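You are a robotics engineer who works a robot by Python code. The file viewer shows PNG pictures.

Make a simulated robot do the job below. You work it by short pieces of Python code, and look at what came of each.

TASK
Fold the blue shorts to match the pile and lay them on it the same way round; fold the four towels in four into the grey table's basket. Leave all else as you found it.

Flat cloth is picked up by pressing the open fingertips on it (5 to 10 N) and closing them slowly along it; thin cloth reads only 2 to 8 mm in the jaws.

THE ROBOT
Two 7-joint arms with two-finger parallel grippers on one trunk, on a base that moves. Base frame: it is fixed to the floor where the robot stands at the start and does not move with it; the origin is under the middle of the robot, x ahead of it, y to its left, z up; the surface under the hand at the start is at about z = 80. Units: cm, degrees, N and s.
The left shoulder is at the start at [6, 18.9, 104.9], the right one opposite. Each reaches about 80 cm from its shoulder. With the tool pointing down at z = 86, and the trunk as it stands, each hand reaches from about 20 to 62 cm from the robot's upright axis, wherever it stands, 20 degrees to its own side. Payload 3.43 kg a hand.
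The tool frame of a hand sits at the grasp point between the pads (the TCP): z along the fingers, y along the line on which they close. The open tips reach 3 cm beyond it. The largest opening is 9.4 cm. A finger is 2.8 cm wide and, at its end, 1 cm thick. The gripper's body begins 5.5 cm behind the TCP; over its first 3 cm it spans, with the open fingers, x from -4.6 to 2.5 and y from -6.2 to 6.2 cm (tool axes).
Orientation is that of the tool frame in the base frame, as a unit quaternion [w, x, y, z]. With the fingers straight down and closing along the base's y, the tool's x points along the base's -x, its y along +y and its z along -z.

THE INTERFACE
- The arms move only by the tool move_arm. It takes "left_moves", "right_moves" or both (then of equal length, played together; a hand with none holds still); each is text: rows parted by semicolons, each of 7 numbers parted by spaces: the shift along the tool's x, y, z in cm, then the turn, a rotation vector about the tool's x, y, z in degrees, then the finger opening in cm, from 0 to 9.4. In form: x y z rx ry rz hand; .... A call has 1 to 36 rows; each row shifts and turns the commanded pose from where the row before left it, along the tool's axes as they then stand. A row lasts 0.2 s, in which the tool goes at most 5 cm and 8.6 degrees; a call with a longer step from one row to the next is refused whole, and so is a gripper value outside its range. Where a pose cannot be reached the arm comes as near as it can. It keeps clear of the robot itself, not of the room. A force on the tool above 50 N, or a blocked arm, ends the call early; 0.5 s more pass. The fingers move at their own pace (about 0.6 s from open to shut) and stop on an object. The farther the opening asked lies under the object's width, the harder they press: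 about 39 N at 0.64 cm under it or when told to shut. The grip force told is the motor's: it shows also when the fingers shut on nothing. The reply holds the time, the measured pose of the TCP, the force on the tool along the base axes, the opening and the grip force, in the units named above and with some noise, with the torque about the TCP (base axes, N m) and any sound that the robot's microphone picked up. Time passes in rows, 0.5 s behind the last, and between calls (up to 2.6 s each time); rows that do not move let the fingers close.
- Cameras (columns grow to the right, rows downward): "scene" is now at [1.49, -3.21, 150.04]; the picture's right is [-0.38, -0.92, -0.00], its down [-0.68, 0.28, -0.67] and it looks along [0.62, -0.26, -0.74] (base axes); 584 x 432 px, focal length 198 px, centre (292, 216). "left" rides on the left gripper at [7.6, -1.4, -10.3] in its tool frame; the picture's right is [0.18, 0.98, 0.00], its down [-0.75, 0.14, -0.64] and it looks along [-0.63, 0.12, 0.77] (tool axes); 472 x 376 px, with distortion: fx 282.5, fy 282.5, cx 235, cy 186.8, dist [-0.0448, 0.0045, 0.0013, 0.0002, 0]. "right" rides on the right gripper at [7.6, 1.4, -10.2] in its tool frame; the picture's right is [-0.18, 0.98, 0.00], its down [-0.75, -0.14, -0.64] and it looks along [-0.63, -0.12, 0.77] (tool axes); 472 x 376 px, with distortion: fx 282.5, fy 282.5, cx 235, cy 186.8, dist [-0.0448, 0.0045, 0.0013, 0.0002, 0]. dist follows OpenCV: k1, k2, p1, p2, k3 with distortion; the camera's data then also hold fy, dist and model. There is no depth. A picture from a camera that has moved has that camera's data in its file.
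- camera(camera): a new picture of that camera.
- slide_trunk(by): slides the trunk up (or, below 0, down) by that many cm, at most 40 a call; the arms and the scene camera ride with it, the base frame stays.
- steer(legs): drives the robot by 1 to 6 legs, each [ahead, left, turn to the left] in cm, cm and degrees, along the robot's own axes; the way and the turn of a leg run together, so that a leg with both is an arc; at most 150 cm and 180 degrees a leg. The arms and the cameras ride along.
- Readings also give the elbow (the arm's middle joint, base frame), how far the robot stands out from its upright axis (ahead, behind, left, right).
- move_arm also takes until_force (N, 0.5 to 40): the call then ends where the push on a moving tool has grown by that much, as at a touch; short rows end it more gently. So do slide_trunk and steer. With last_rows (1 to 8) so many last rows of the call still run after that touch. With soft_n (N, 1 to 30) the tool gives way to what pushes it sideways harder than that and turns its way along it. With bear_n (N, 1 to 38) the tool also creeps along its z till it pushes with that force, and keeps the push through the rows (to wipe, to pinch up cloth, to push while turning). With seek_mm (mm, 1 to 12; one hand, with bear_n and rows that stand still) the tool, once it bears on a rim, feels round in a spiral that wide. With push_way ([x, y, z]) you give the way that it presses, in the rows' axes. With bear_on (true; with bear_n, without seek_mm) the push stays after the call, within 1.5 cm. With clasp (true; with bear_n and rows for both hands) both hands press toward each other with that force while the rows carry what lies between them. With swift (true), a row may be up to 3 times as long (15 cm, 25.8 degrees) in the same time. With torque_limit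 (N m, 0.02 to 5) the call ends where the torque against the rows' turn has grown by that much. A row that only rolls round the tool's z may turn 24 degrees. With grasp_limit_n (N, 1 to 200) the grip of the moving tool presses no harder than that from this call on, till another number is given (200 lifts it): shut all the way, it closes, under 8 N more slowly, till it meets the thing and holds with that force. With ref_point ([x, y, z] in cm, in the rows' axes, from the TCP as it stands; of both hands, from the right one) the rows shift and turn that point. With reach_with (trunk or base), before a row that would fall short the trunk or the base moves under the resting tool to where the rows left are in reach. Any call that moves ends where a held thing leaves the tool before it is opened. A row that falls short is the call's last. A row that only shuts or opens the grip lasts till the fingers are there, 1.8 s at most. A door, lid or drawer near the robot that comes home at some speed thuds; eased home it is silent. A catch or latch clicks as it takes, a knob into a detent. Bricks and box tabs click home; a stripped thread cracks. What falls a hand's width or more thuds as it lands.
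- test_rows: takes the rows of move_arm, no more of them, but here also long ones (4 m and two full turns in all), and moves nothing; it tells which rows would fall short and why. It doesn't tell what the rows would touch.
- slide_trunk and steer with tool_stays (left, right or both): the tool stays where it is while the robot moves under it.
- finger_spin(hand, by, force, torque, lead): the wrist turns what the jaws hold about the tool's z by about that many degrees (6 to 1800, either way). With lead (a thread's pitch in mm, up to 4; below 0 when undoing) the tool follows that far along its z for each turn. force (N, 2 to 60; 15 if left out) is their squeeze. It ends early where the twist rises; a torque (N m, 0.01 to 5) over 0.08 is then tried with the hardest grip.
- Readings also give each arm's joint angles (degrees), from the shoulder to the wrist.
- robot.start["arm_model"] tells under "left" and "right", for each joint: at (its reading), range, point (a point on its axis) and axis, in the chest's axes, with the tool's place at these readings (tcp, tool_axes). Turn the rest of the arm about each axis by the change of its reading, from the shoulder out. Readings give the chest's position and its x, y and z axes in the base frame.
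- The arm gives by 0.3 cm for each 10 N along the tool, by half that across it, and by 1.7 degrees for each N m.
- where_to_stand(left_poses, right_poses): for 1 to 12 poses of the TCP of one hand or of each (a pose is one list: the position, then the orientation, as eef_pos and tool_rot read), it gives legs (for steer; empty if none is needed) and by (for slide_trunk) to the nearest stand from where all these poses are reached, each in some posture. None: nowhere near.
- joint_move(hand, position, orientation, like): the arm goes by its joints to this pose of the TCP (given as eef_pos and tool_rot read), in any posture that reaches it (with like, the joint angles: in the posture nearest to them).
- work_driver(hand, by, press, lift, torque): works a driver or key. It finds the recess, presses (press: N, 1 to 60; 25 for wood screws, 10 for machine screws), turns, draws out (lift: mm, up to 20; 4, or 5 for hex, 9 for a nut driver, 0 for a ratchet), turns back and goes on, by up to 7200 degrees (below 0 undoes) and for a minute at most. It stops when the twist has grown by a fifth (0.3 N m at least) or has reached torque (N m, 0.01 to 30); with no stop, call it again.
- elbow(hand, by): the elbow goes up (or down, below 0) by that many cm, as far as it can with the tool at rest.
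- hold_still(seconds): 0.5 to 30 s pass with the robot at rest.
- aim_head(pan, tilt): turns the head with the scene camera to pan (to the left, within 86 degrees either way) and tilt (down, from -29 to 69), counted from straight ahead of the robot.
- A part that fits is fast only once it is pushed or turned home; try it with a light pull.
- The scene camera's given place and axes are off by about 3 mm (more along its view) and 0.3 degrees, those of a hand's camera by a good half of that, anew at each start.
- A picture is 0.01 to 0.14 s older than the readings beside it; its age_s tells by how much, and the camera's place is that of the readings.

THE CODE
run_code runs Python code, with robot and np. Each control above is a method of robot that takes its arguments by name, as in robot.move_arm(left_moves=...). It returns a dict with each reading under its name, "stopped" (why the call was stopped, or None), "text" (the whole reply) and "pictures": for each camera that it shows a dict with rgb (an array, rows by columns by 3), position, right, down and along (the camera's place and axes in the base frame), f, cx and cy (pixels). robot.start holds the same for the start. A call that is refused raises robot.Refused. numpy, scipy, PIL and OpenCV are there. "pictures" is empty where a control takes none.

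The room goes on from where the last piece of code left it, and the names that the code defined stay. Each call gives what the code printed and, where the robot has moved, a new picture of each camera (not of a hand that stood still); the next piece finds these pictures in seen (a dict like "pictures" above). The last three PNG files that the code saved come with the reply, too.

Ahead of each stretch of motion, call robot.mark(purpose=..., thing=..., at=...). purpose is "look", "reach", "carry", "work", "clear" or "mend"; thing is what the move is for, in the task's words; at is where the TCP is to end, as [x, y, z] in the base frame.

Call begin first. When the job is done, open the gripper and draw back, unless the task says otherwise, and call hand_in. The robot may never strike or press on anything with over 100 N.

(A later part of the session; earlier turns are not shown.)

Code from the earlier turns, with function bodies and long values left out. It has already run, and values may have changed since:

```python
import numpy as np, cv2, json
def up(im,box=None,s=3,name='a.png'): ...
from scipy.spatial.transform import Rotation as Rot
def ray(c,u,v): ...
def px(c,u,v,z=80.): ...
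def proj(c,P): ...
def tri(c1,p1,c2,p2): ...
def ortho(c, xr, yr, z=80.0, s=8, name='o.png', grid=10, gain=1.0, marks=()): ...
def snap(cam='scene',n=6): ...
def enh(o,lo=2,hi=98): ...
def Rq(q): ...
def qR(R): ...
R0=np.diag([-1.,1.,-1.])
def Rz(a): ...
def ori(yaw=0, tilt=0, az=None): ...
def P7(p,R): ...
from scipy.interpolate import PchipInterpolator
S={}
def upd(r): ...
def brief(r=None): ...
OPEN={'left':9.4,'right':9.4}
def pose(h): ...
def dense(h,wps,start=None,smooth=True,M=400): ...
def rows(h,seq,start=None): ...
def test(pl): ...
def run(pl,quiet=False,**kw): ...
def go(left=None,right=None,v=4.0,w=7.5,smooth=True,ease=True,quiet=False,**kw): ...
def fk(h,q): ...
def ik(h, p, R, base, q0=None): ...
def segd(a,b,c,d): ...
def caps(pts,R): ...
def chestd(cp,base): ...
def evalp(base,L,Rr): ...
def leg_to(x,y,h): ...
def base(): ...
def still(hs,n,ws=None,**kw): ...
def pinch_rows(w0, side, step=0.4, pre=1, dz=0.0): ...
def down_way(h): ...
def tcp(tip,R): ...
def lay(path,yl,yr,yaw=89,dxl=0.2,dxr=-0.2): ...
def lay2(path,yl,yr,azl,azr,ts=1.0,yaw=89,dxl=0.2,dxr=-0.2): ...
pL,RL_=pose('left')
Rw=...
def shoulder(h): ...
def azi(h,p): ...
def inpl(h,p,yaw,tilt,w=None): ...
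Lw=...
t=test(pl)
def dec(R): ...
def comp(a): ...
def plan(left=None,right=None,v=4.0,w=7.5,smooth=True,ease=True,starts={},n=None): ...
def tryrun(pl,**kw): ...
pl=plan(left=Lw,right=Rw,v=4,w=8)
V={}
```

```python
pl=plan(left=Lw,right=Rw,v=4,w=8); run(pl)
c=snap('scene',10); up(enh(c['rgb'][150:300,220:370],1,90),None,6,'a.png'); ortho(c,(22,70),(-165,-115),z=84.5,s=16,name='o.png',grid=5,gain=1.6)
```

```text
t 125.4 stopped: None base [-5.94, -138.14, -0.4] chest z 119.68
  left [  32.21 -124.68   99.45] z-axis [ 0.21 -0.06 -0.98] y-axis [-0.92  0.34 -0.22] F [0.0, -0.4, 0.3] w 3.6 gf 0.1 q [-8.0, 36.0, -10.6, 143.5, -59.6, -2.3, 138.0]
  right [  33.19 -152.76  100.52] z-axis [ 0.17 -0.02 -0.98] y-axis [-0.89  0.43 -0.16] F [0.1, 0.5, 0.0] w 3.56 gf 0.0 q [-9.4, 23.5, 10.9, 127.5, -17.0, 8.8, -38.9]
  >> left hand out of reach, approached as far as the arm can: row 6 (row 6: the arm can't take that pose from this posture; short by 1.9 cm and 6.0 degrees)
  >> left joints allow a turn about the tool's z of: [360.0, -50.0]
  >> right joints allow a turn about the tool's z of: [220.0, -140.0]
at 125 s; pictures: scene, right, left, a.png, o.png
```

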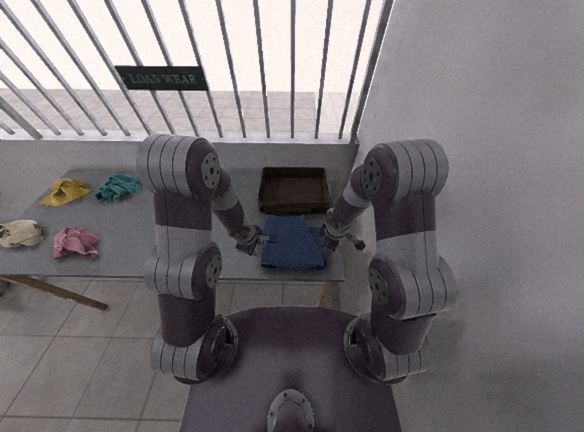

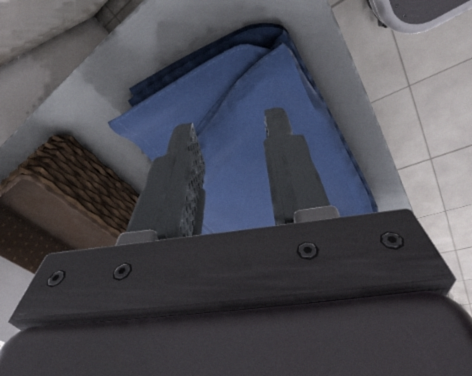

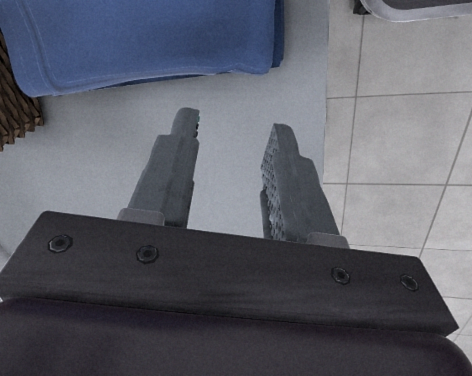

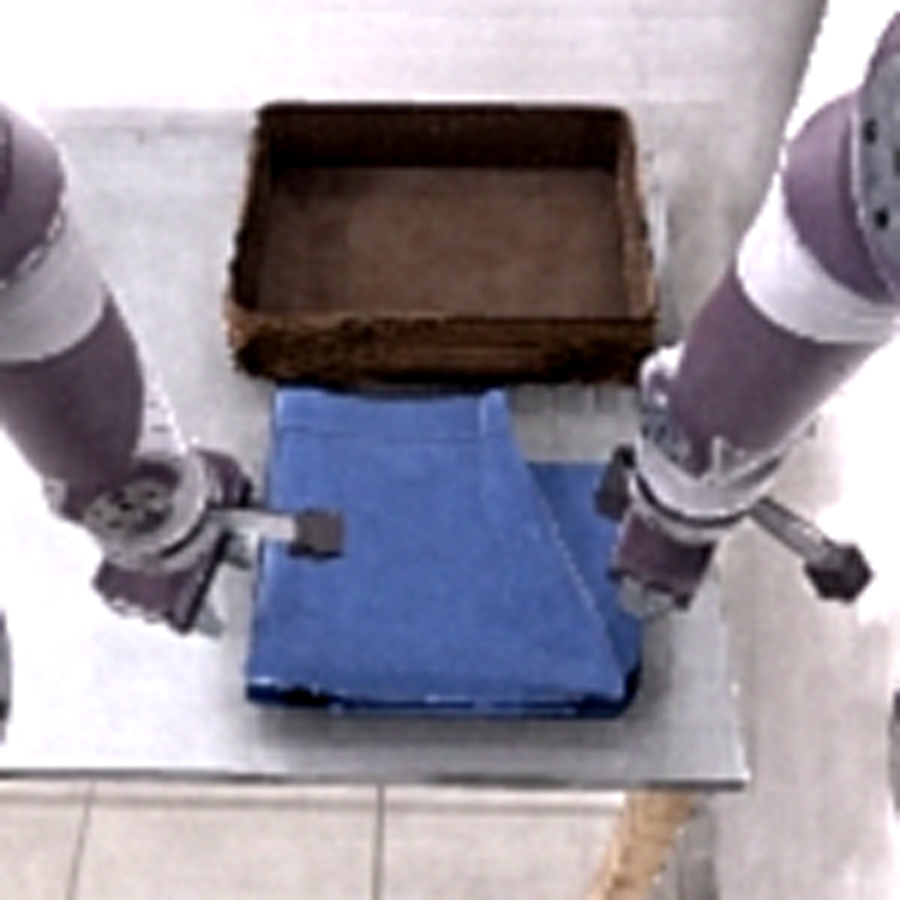

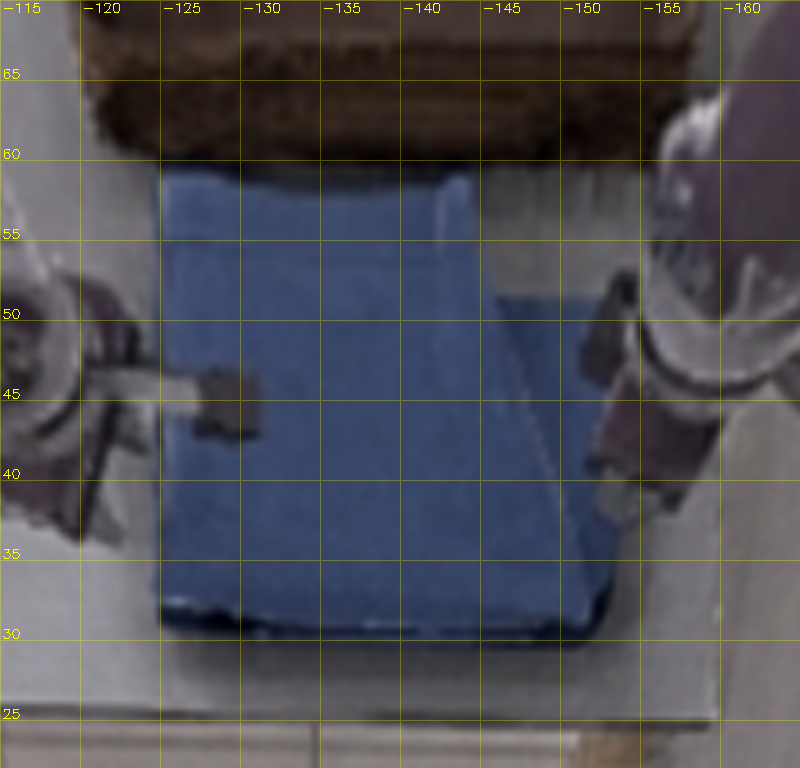

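```python
OPEN['left']=OPEN['right']=3.6
def run(pl,quiet=False,**kw):
    rr={h:rows(h,s) for h,s in pl.items()}
    n=len(next(iter(rr.values()))); k=int(np.ceil(n/36)); m=int(np.ceil(n/k))
    for i in range(0,n,m):
        r=upd(robot.move_arm(**{h+'_moves':'; '.join(x[i:i+m]) for h,x in rr.items()},**kw))
        bad=bool(r['stopped']) or 'out of reach' in r['text']
        for h in pl:
            w=pl[h][min(n,i+m)-1][2]
            OPEN[h]=w if (not bad or w==0) else r[h+'_grip_width']
        if bad: break
    if not quiet or bad: brief(r)
    return r
b=base(); q0=np.array(S['left_joint angles']); B=Rz(b[2]); q=q0.copy(); q[5]+=14
Rj=B@fk('left',q)[1]; print(dec(Rj))
pL,_=pose('left'); pR,_=pose('right')
d=dec(Rj); d[0]-=8
Lw=[(pL+[1.5,0.5,1.5],comp(d),3.8),([37,-118,104],ori(30,3,90*np.sign(d[2])),5),([39,-113,106],ori(0,0),6)]
Rw=[(pR+[1.5,-0.5,1.5],ori(55,7,-10),3.8),([37,-158,104],ori(28,2,0),5),([39,-160,106],ori(0,0),6)]
robot.mark(purpose="clear",thing="the blue shorts on the pile",at=[39,-113,106])
tryrun(plan(left=Lw,right=Rw,v=4,w=8))
```

```text
[71.06914036  6.53741111  9.17052033]
t 128.2 stopped: None base [-5.94, -138.14, -0.4] chest z 119.74
  left [  39.03 -112.95  106.01] z-axis [-0.  0. -1.] y-axis [-0.  1.  0.] F [0.2, -0.2, -0.2] w 5.92 gf 0.1 q [9.6, 39.2, -16.7, 118.4, -0.3, 39.0, -8.8]
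  right [  39.03 -160.02  106.01] z-axis [-0.  0. -1.] y-axis [0. 1. 0.] F [-0.1, 0.1, -0.1] w 5.89 gf 0.0 q [4.1, 29.8, 1.3, 109.6, 0.3, 39.3, -4.7]
  >> left joints allow a turn about the tool's z of: [160.0, -180.0]
  >> right joints allow a turn about the tool's z of: [170.0, -160.0]
at 128 s; pictures: scene, right, left
```

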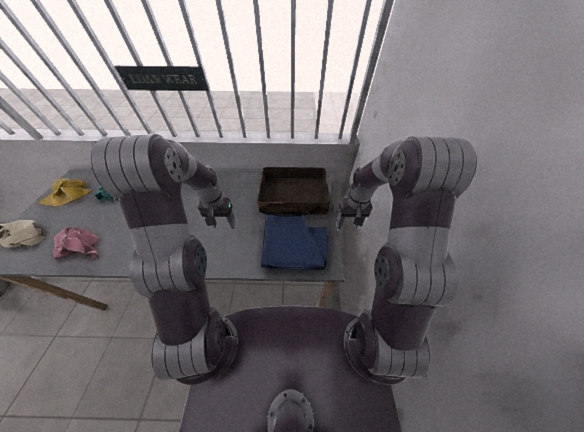

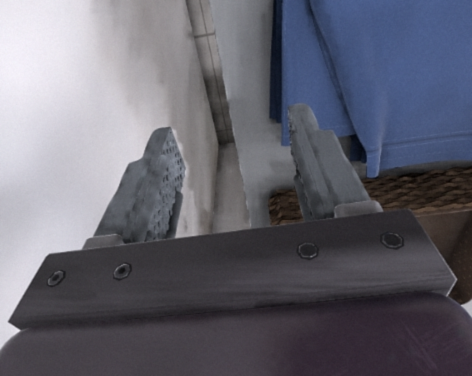

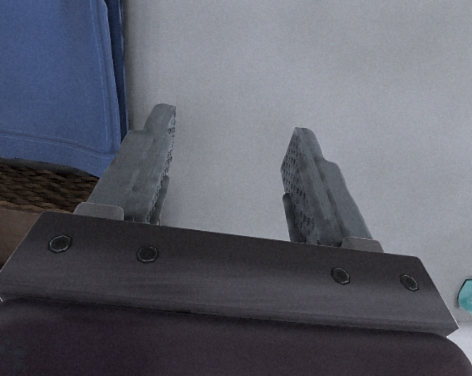

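```python
cr=snap('right',4); cl=snap('left',4)
up(enh(cr['rgb'][0:230,250:472]),None,4,'a.png'); up(enh(cl['rgb'][0:230,0:200]),None,4,'b.png')
c=snap('scene',12); ortho(c,(22,100),(-165,-110),z=85,s=12,name='o.png',grid=5,gain=1.6)
```

```text
at 128 s; pictures: a.png, b.png, o.png
```

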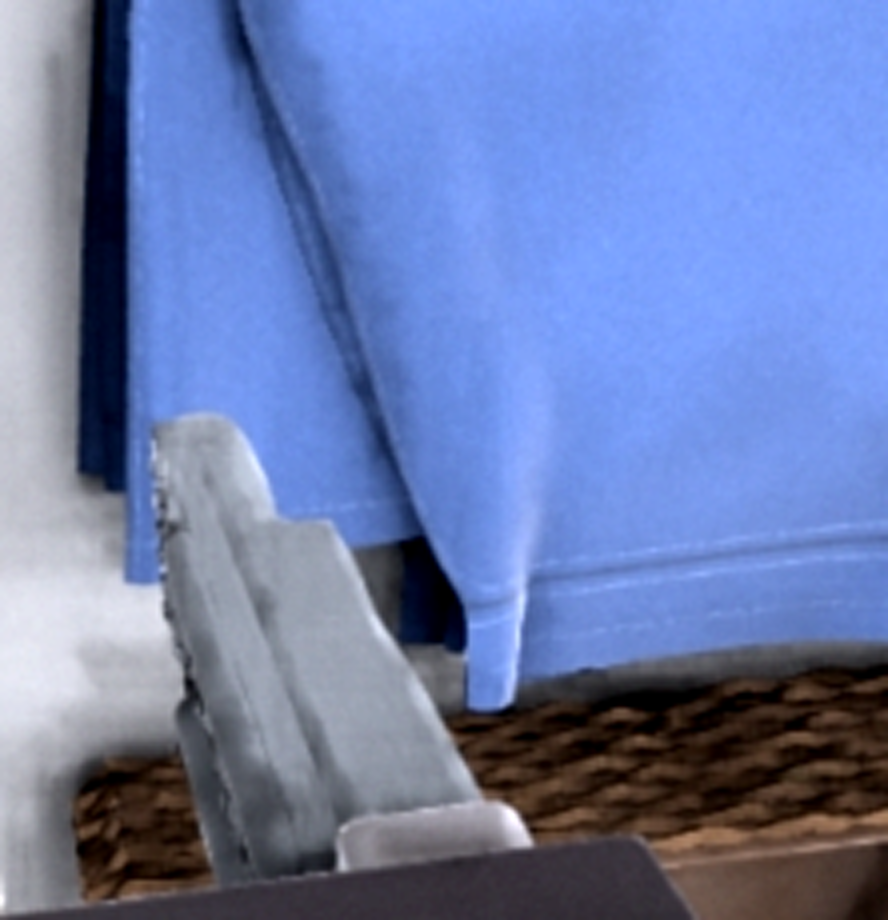

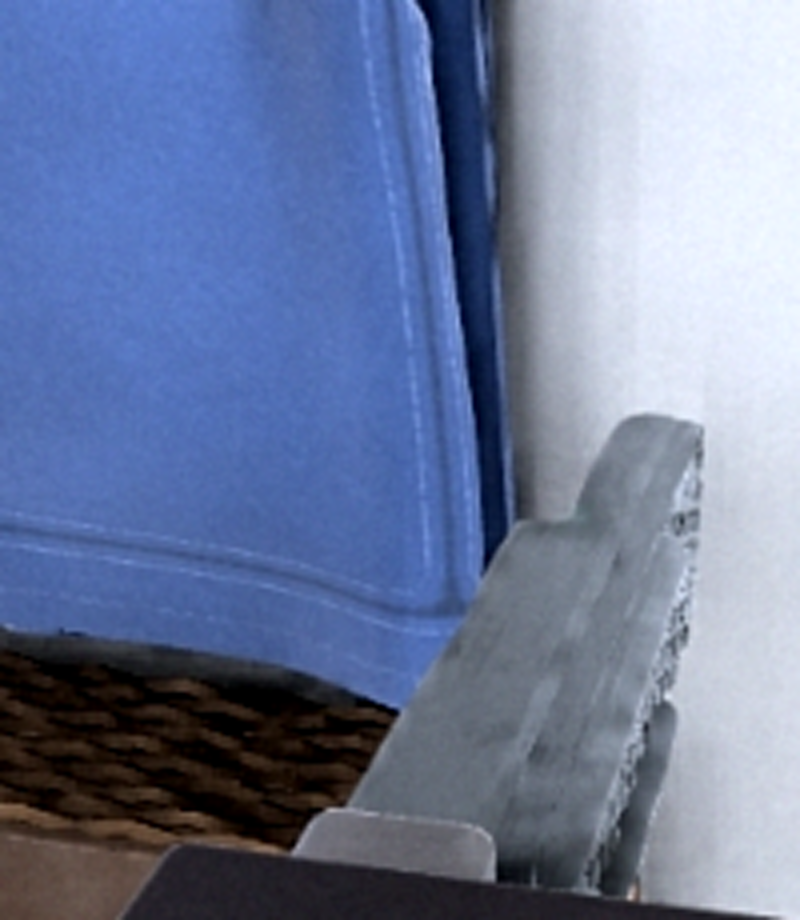

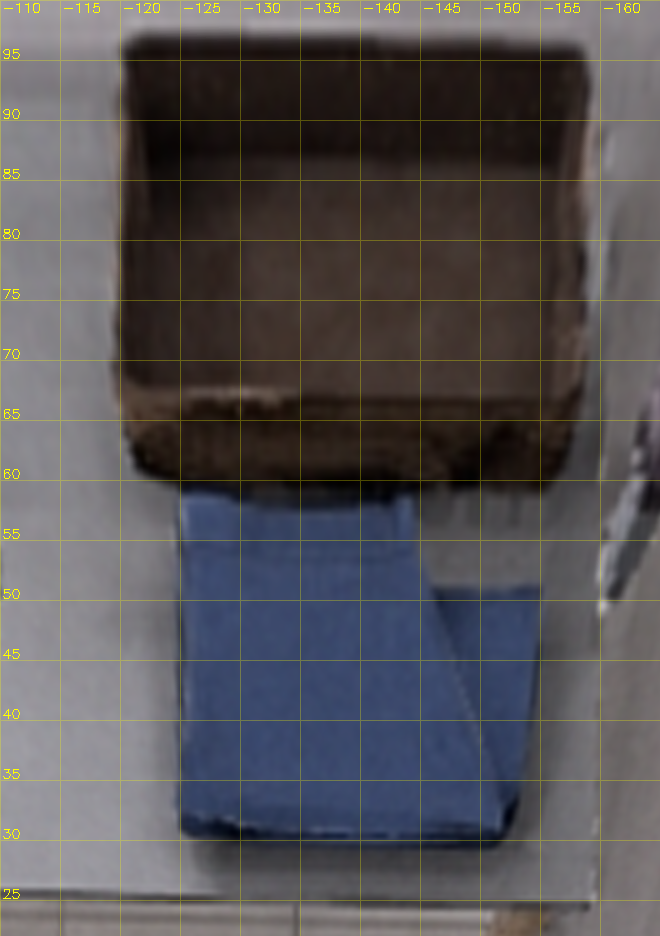

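```python
robot.mark(purpose="reach",thing="the pink towel",at=[47,-15,106])
upd(robot.steer(legs=[leg_to(2,-40,-0.8)])); brief()
c=snap('scene',12); ortho(c,(25,105),(-75,15),z=82,s=13,name='o.png',grid=5,gain=1.5)
cl=snap('left',3); cr=snap('right',3)
```

```text
t 133.2 stopped: None base [1.94, -40.18, -0.7] chest z 119.72
  left [ 46.75 -14.87 105.97] z-axis [ 0.  0. -1.] y-axis [0. 1. 0.] F [0.0, 0.4, 0.2] w 5.92 gf 0.1 q [9.5, 39.1, -16.7, 118.6, -0.3, 38.9, -8.8]
  right [ 46.5  -61.9  106.03] z-axis [-0.  0. -1.] y-axis [0. 1. 0.] F [-0.3, 0.0, 0.0] w 5.89 gf 0.0 q [4.1, 29.8, 1.3, 109.7, 0.3, 39.2, -4.8]
at 133 s; pictures: scene, right, left, o.png
```

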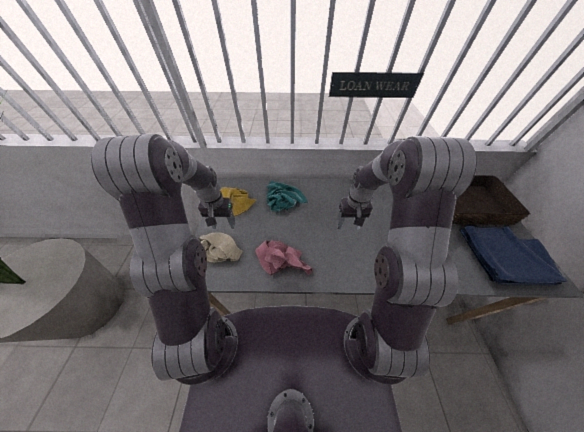

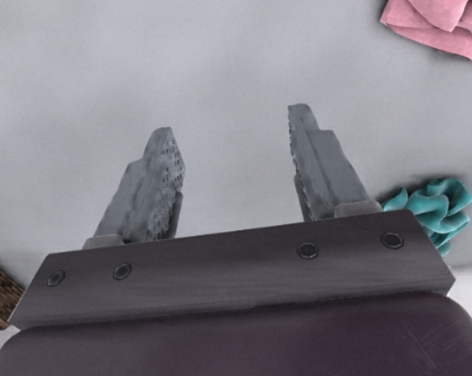

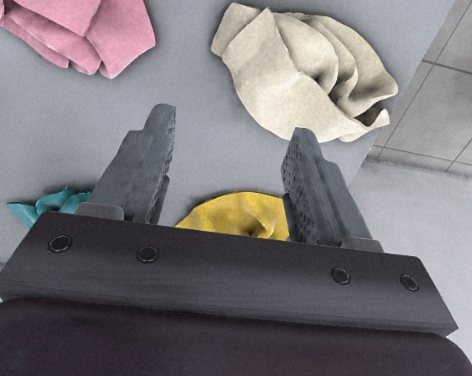

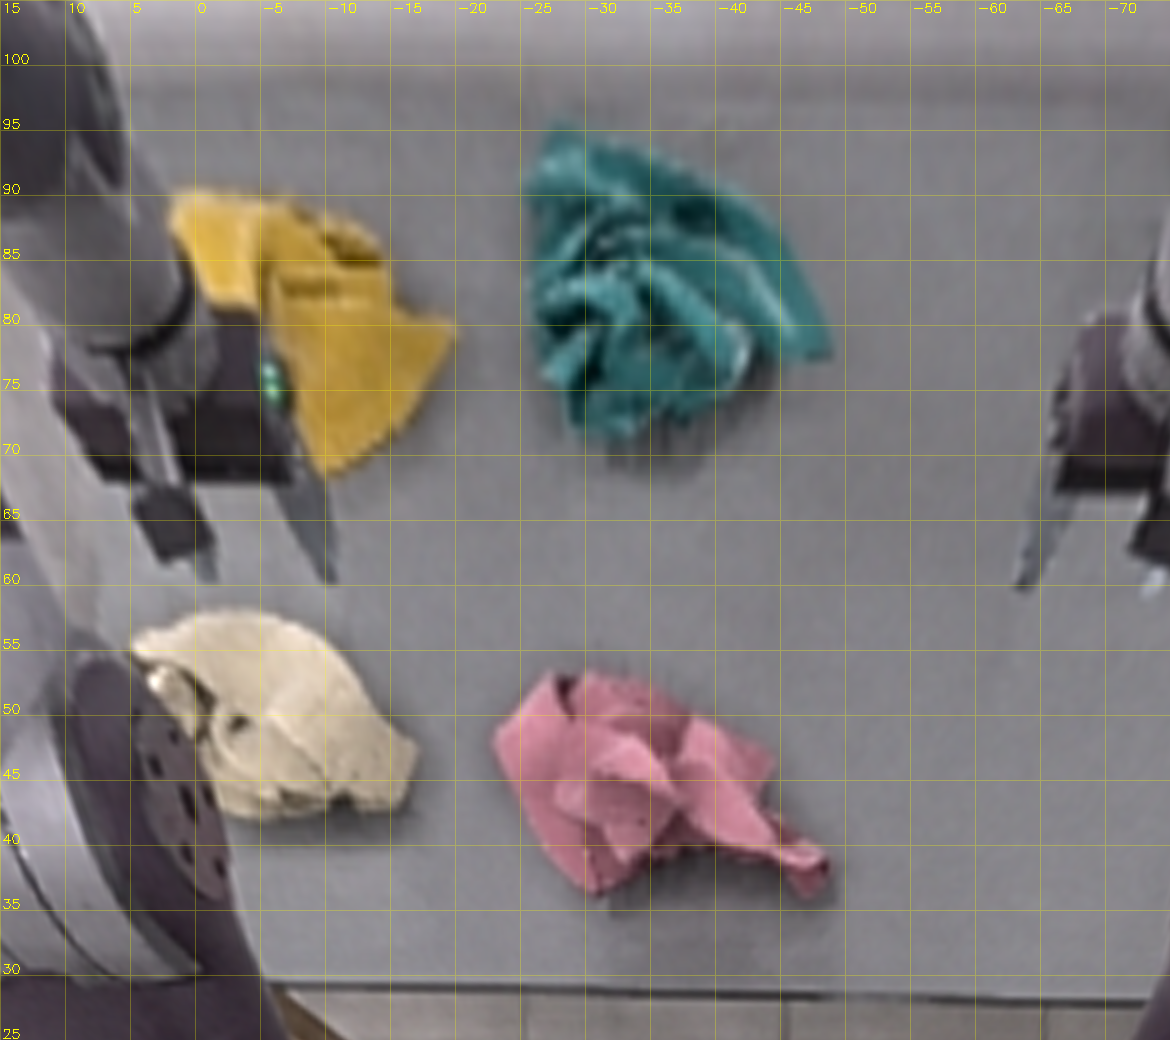

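```python
robot.mark(purpose="reach",thing="the pink towel's corner",at=[39,-44,98])
tryrun(plan(left=[([41,-24,99],ori(0,0),6)],right=[([39,-45,98],ori(0,0),6)]))
cl=snap('left',5); cr=snap('right',5)
def rot180(c,box,s,name,e=False):
    im=c['rgb'][box[1]:box[3],box[0]:box[2]]
    if e: im=enh(im)
    up(np.ascontiguousarray(im[::-1,::-1]),None,s,name)
up(cr['rgb'],(130,0,472,230),4,'a.png'); up(cl['rgb'],(0,0,330,230),4,'b.png'); up(robot.start['pictures']['right']['rgb'],(130,30,472,230),4,'c.png')
```

```text
t 135.0 stopped: None base [1.94, -40.22, -0.7] chest z 119.74
  left [ 40.93 -24.1   98.93] z-axis [-0.  0. -1.] y-axis [0. 1. 0.] F [0.1, 0.1, 0.2] w 5.92 gf 0.1 q [-4.8, 39.0, -8.7, 131.2, -0.8, 18.5, 6.1]
  right [ 39.05 -45.1   97.96] z-axis [-0. -0. -1.] y-axis [ 0.  1. -0.] F [-0.1, 0.0, 0.1] w 5.89 gf 0.0 q [-24.4, 31.6, 10.5, 117.5, 0.0, 20.4, 23.9]
  >> left joints allow a turn about the tool's z of: [180.0, -160.0]
  >> right joints allow a turn about the tool's z of: [150.0, -190.0]
at 135 s; pictures: scene, right, left, a.png, b.png, c.png
```

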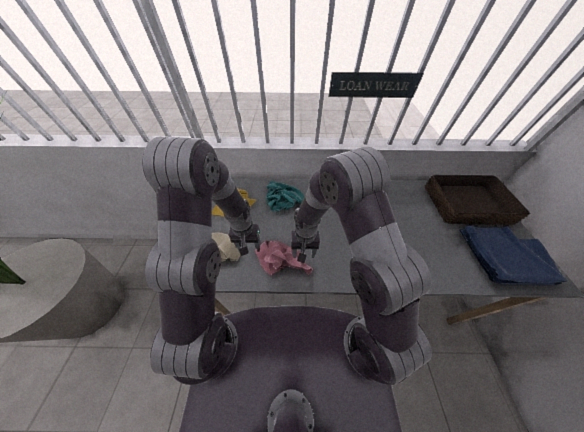

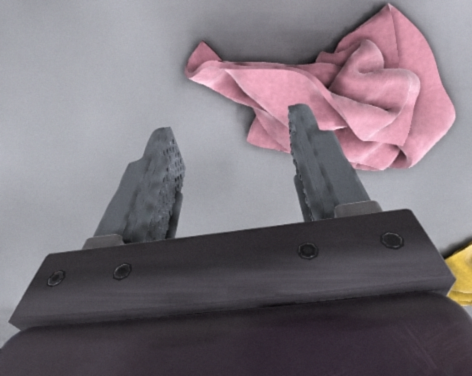

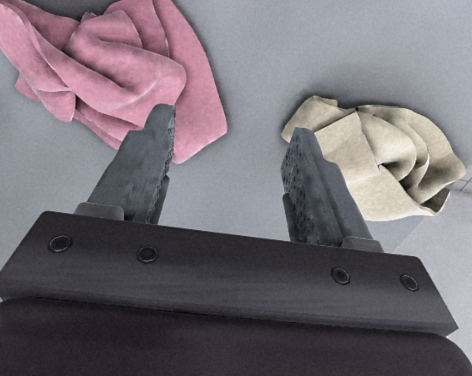

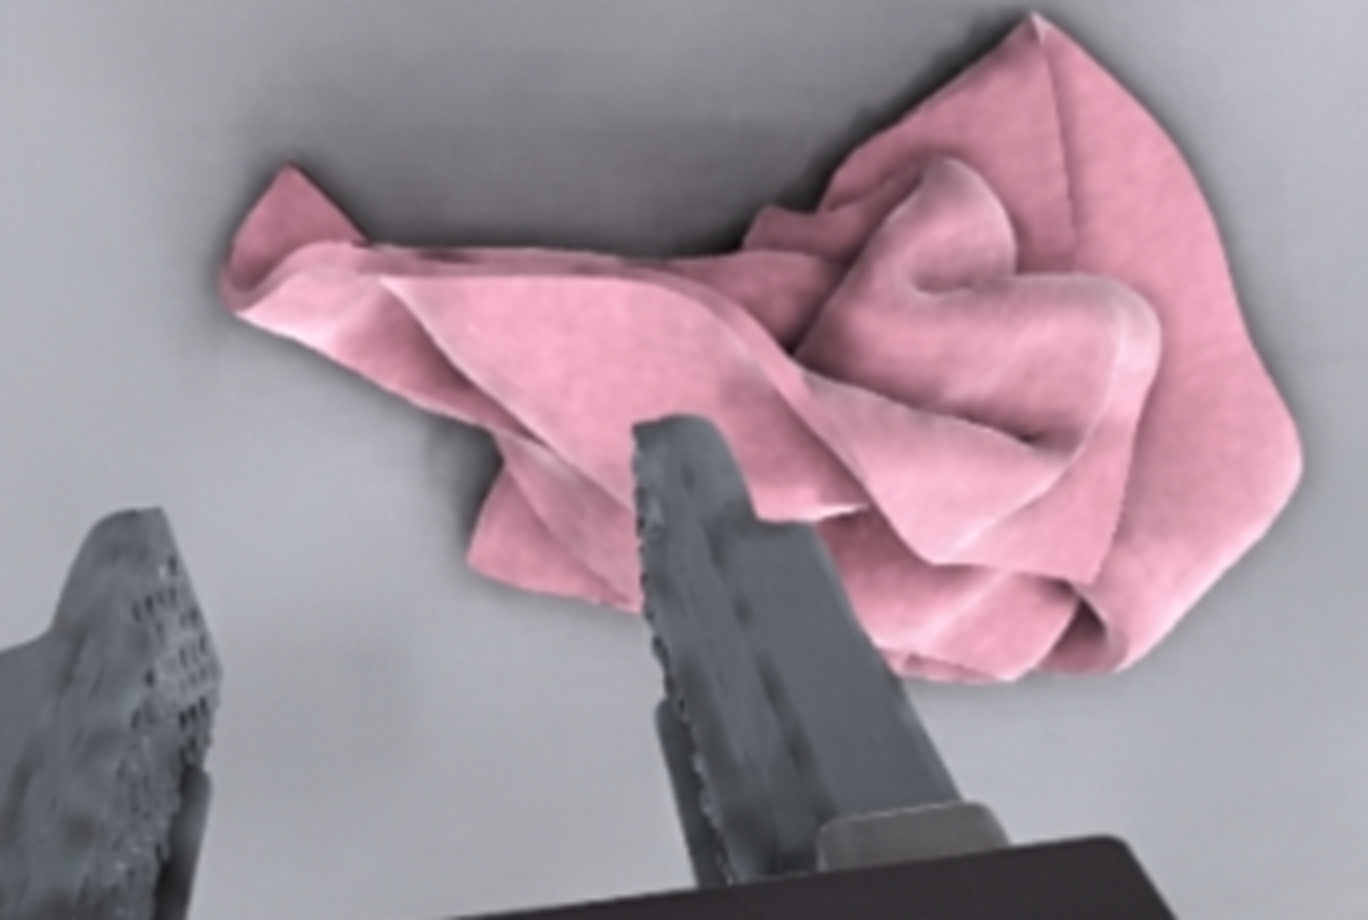

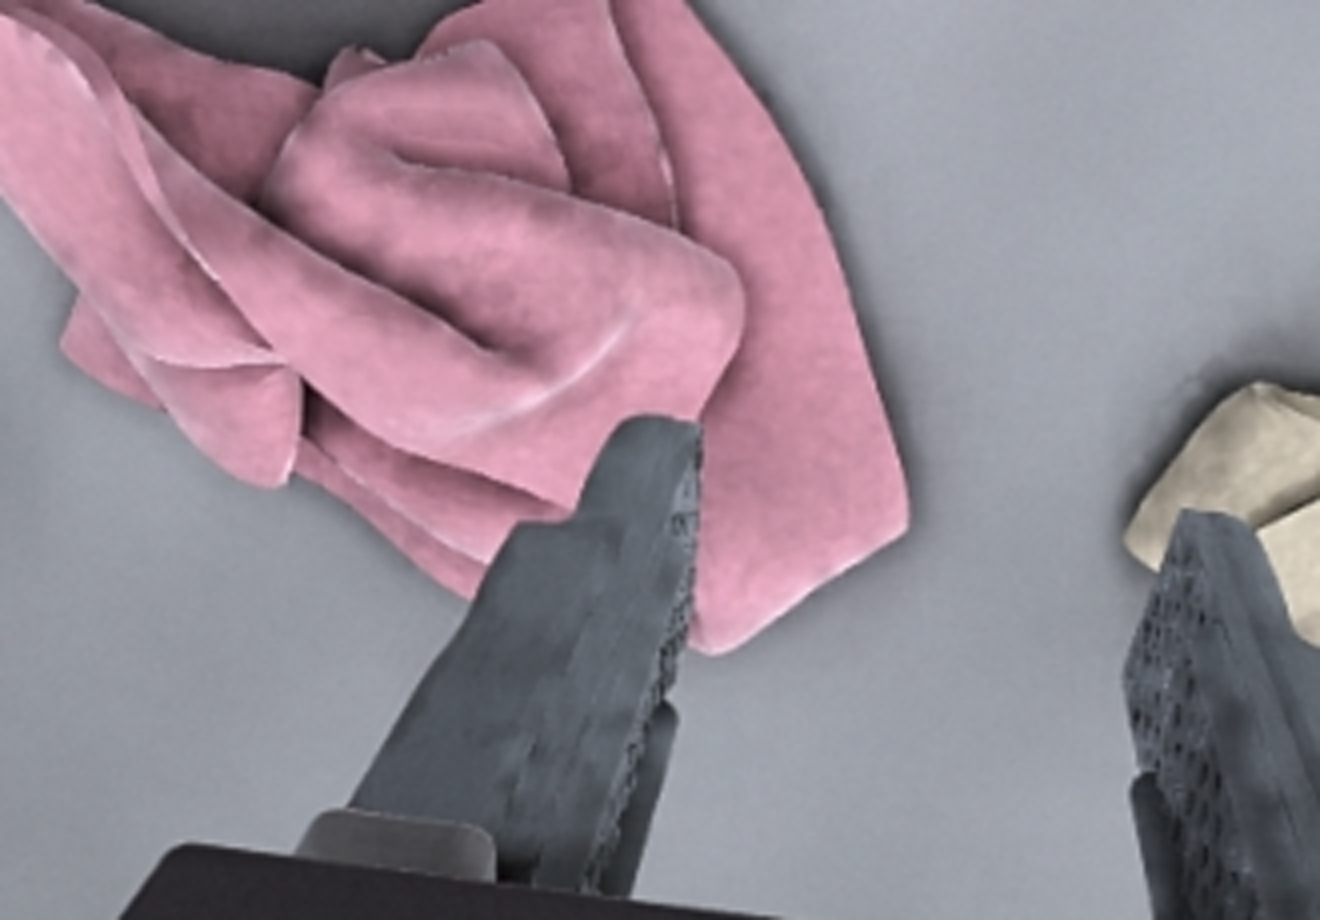

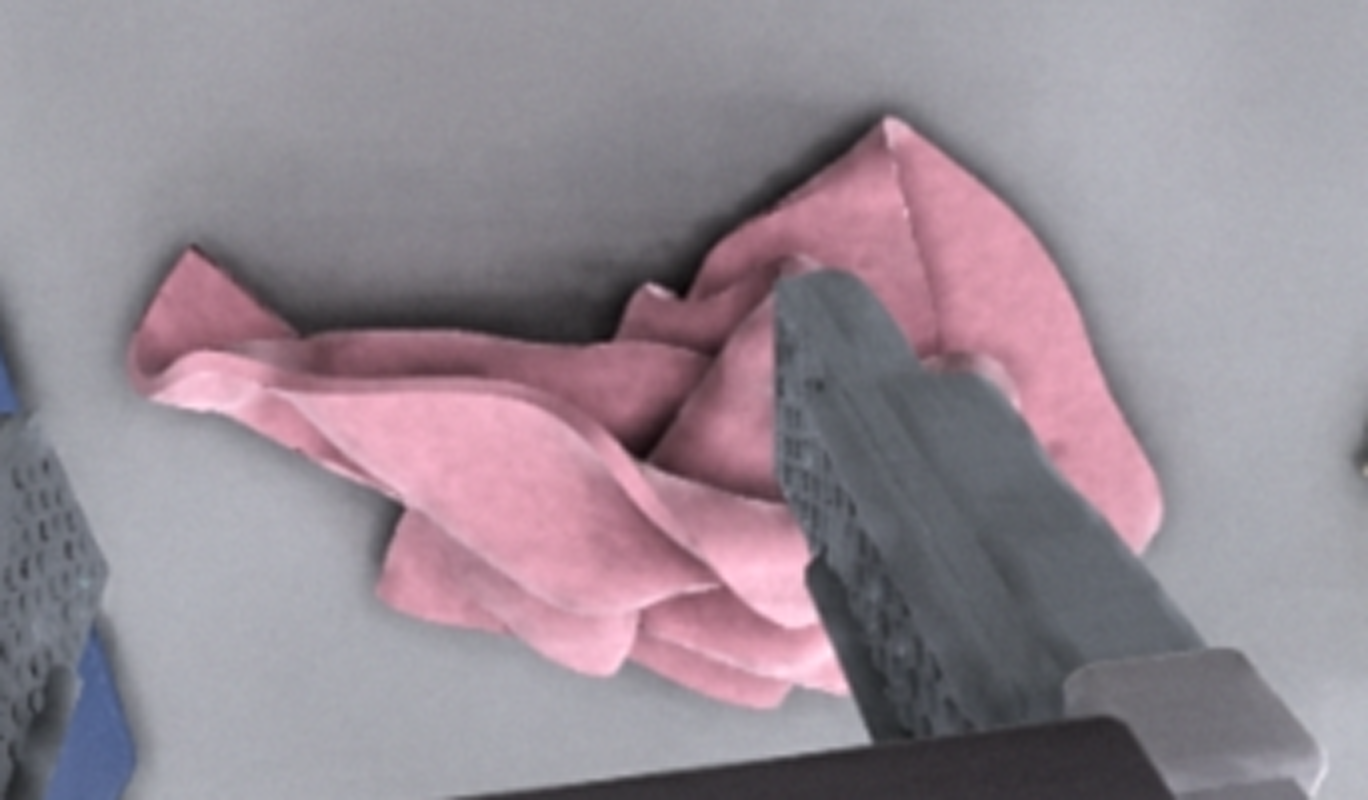

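```python
A=px(cr,130+290/4,165/4,80.3); print('A',A, tri(cr,(130+290/4,165/4),robot.start['pictures']['right'],(130+193/4,30+247/4)))
for z in (81,83,85): print('B',px(cr,130+1090/4,580/4,z))
ortho(cr,(30,60),(-55,-18),z=82.5,s=30,name='o.png',grid=2,gain=1.0)
c=snap('scene',24); up(enh(c['rgb'][230:285,245:320]),None,14,'a.png')
```

```text
A [ 36.73646532 -47.63607     80.3       ] (array([ 36.46036511, -47.7628201 ,  80.82951232]), np.float64(0.5367375120160732))
B [ 51.09840124 -28.01551736  81.        ]
B [ 49.65203752 -29.15514218  83.        ]
B [ 48.20567379 -30.29476701  85.        ]
at 135 s; pictures: o.png, a.png
```

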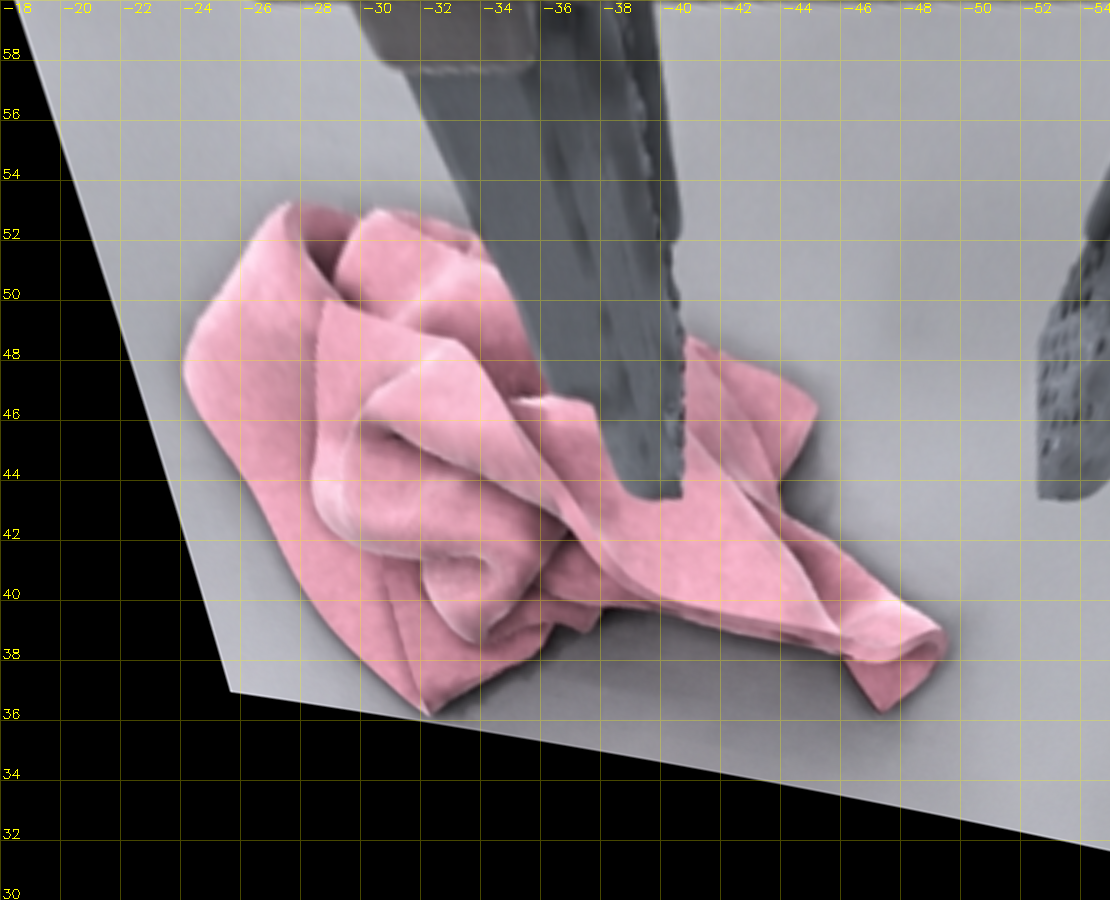

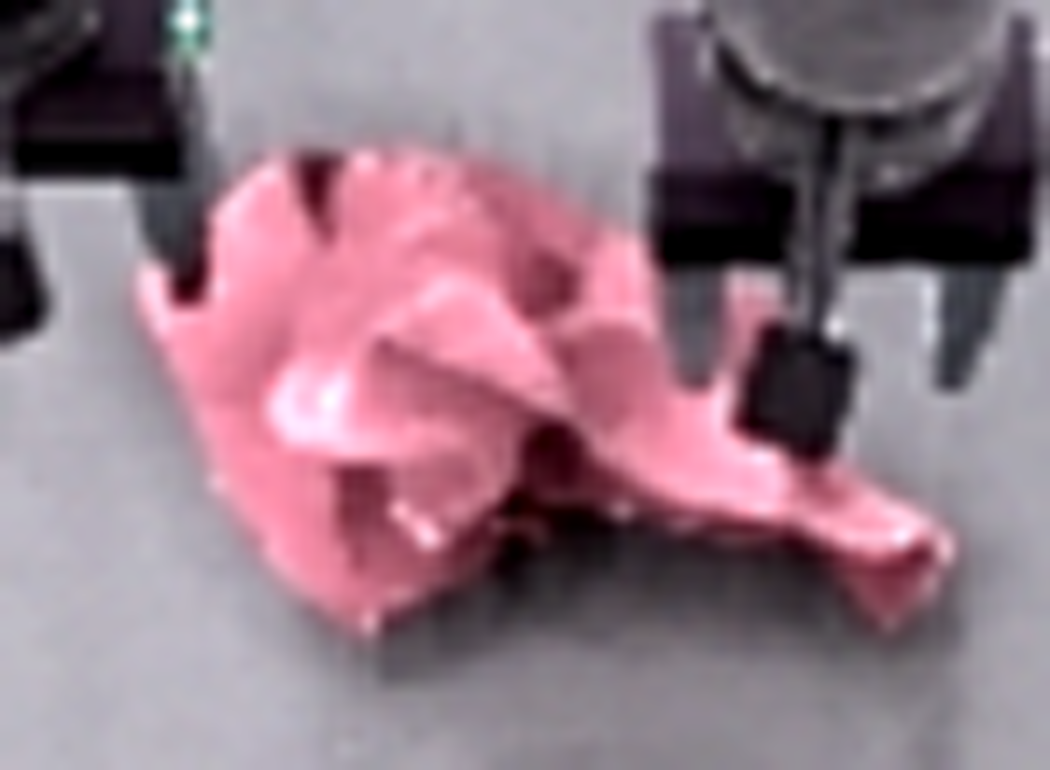

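```python
cr1=cr; cl1=cl
robot.mark(purpose="reach",thing="two neighbouring corners of the pink towel",at=[36,-47.7,86])
RA=ori(0,18,0)
tryrun(plan(left=[([47.3,-31,93],ori(48,0),5.5)],right=[(tcp([36.6,-47.7,85],RA),RA,5.0)],w=8))
cl=snap('left',5); cr=snap('right',5)
up(cl['rgb'],(60,0,400,230),4,'b.png'); up(cr['rgb'],(100,0,472,230),3,'a.png')
```

```text
t 137.2 stopped: None base [1.94, -40.22, -0.7] chest z 119.7
  left [ 47.36 -31.    93.08] z-axis [ 0. -0. -1.] y-axis [-0.74  0.67 -0.  ] F [0.1, -0.1, 0.0] w 5.61 gf 0.2 q [-13.5, 54.8, -8.7, 111.5, 0.4, 22.1, 62.0]
  right [ 35.75 -47.7   87.88] z-axis [ 0.31  0.   -0.95] y-axis [0. 1. 0.] F [0.3, 0.5, -0.1] w 4.9 gf 0.0 q [-28.0, -7.2, 94.7, 77.6, -99.9, 8.3, 126.3]
  >> left joints allow a turn about the tool's z of: [230.0, -110.0]
  >> right joints allow a turn about the tool's z of: [50.0, -360.0]
at 137 s; pictures: scene, right, left, b.png, a.png
```

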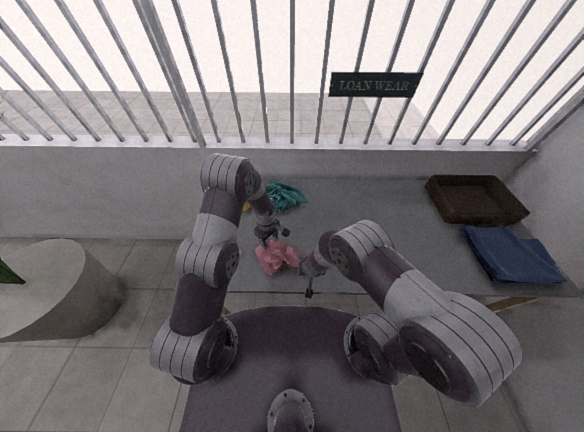

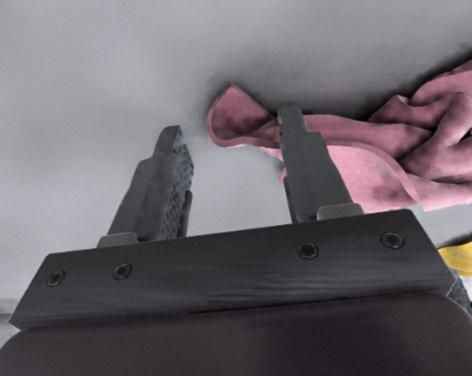

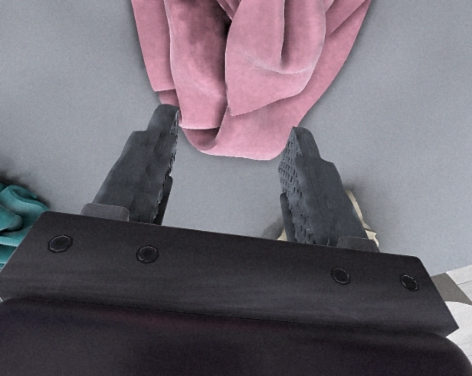

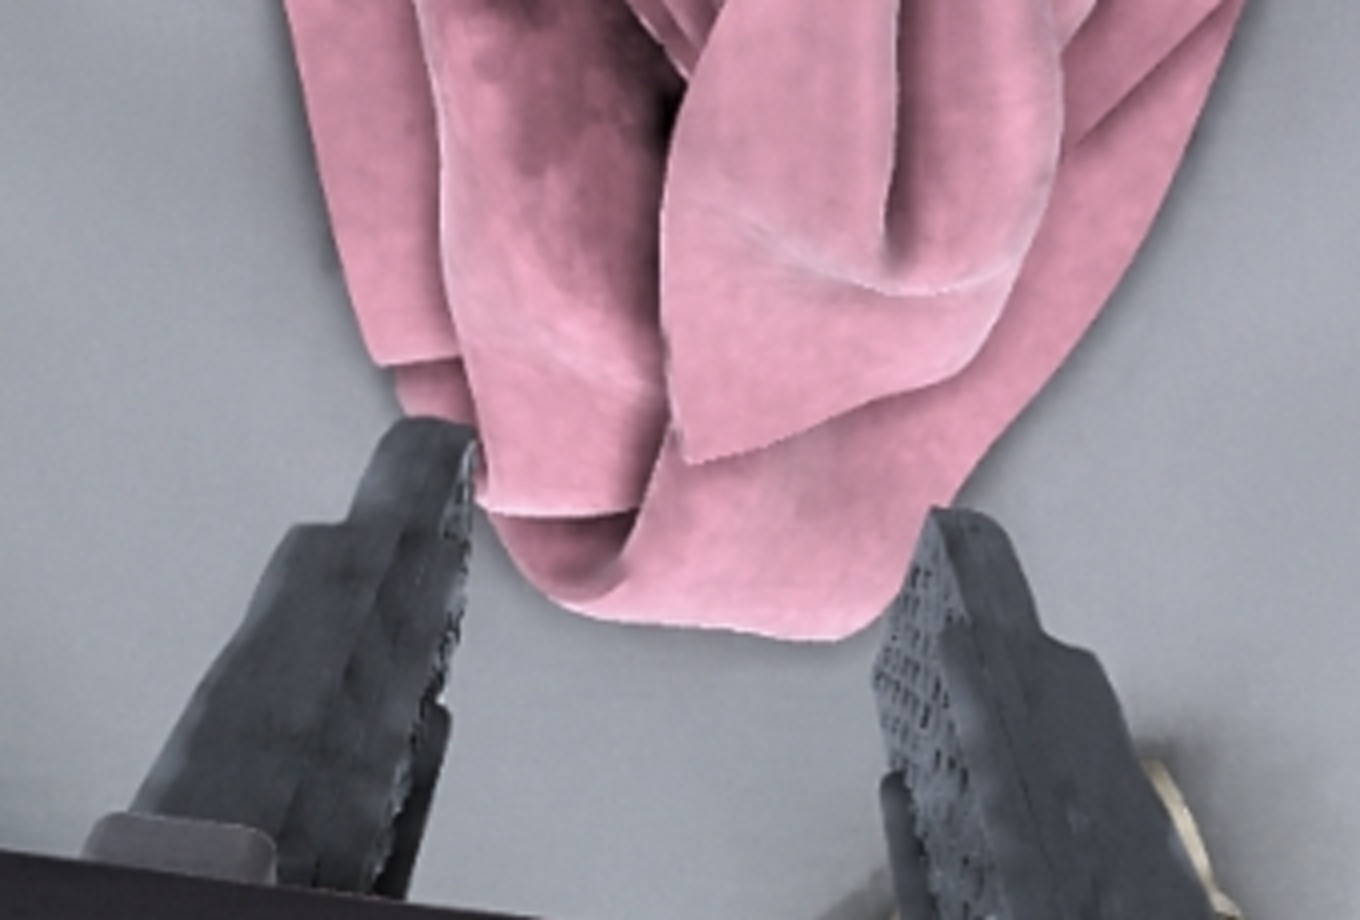

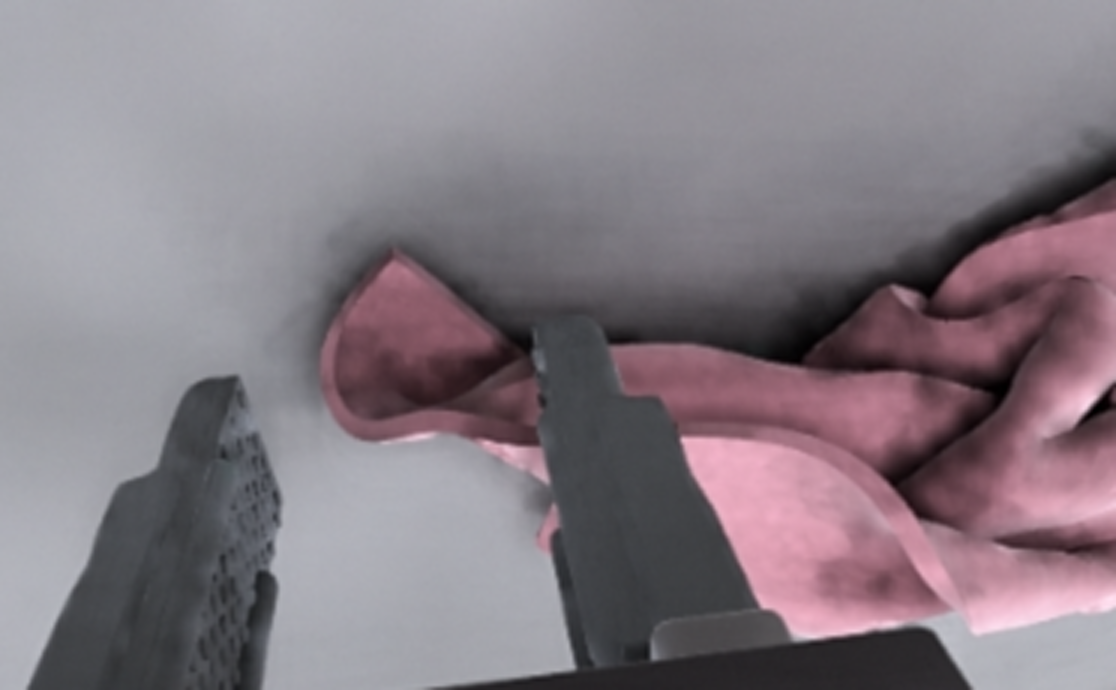

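```python
f1=lambda u,v:(130+u/4,v/4); fL=lambda u,v:(60+u/4,v/4); fR=lambda u,v:(100+u/3,v/3)
print('B',tri(cl,fL(688,463),cr1,f1(1090,580)))
print('hump',tri(cl,fL(672,200),cr1,f1(935,562)))
print('crease',tri(cl,fL(888,275),cr1,f1(1040,445)))
print('other edge',tri(cl,fL(950,378),cr1,f1(1135,420)))
print('lower',tri(cl,fL(485,508),cr1,f1(1020,675)))
print('A',tri(cr,fR(397,250),cr1,f1(290,165)))
print('roll',tri(cr,fR(440,415),cr1,f1(320,247)))
```

```text
B (array([ 48.29671763, -30.16754497,  84.86595964]), np.float64(0.0956945221984581))
hump (array([ 46.05501352, -34.45026197,  86.34877028]), np.float64(0.40375980775174136))
crease (array([ 43.94607801, -31.93658205,  85.65738209]), np.float64(0.8160055003048062))
other edge (array([ 43.76513365, -29.94317196,  85.61192216]), np.float64(0.7950521697020614))
lower (array([ 52.93185579, -30.41031886,  82.55945212]), np.float64(0.17023367946397397))
A (array([ 36.74310603, -47.577663  ,  80.21812688]), np.float64(0.13990373566589456))
roll (array([ 37.63055849, -46.95872903,  84.17256859]), np.float64(0.18694058497482724))
at 137 s; pictures: none, as the robot has not moved
```

```python
robot.mark(purpose="reach",thing="two neighbouring corners of the pink towel",at=[36.5,-47.6,83.7])
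RA=ori(0,21,0)
if tryrun(plan(left=[([46.7,-31.8,87.5],ori(48,0),5.5)],right=[(tcp([37.5,-47.6,81.3],RA),RA,4.8)],v=2.5),quiet=True):
    still(['right'],5,bear_n=6,bear_on=True,push_way=down_way('right')); brief()
```

```text
t 140.6 stopped: None base [1.94, -40.22, -0.7] chest z 119.66
  left [ 46.73 -31.8   87.5 ] z-axis [-0. -0. -1.] y-axis [-0.74  0.67  0.  ] F [0.2, 0.0, 0.0] w 5.3 gf 0.0 q [-14.8, 62.2, -5.8, 107.3, 0.6, 16.6, 62.9]
  right [ 36.37 -47.6   83.5 ] z-axis [ 0.36  0.01 -0.93] y-axis [-0.01  1.    0.  ] F [-2.3, -0.4, 8.8] w 4.87 gf 0.0 q [-28.3, 5.6, 96.4, 69.1, -136.4, 13.7, 163.1]
  >> right joints allow a turn about the tool's z of: [10.0, -360.0]
at 141 s; pictures: scene, right, left
```

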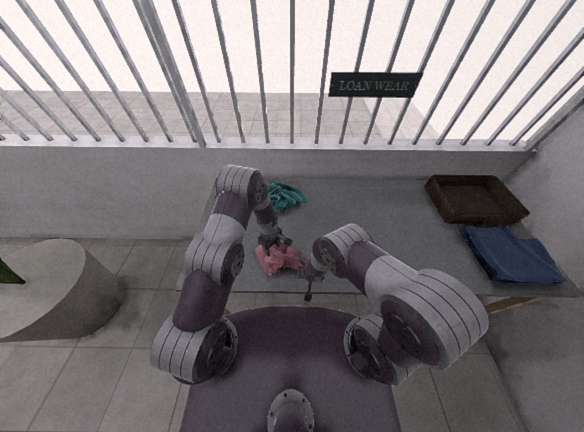

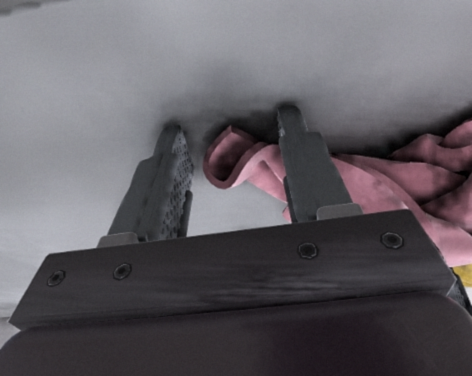

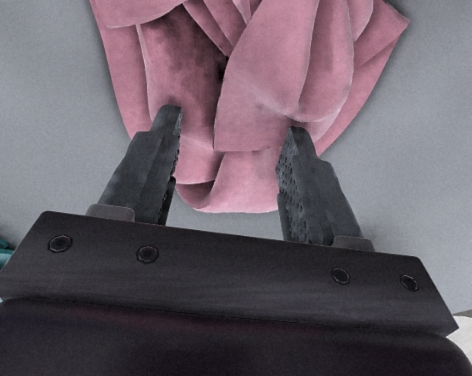

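```python
def close_rows(ws): return '; '.join('0 0 0 0 0 0 %.2f'%w for w in ws)
def ramp(w0,n): return list(np.linspace(w0,1.3,n+1)[1:])+[0,0,0]
upd(robot.move_arm(left_moves=close_rows(ramp(5.3,7)),right_moves=close_rows(ramp(4.8,7)))); OPEN['left']=OPEN['right']=0; brief()
cl=snap('left',3); cr=snap('right',3)
up(cl['rgb'],(60,0,400,230),3,'b.png'); up(cr['rgb'],(100,0,472,230),3,'a.png')
```

```text
t 149.0 stopped: None base [1.94, -40.22, -0.7] chest z 119.66
  left [ 46.7  -31.82  87.56] z-axis [-0. -0. -1.] y-axis [-0.74  0.67  0.  ] F [0.4, 0.1, -0.1] w 0.28 gf 9.4 q [-14.8, 61.9, -5.7, 107.5, 0.4, 16.3, 63.1]
  right [ 36.36 -47.57  83.5 ] z-axis [ 0.36  0.   -0.93] y-axis [-0.  1.  0.] F [-1.9, 0.1, 9.4] w 0.62 gf 14.8 q [-28.5, 6.4, 95.1, 70.1, -137.7, 14.3, 164.8]
  >> left joints allow a turn about the tool's z of: [230.0, -110.0]
  >> right joints allow a turn about the tool's z of: [10.0, -360.0]
at 149 s; pictures: scene, right, left, b.png, a.png
```

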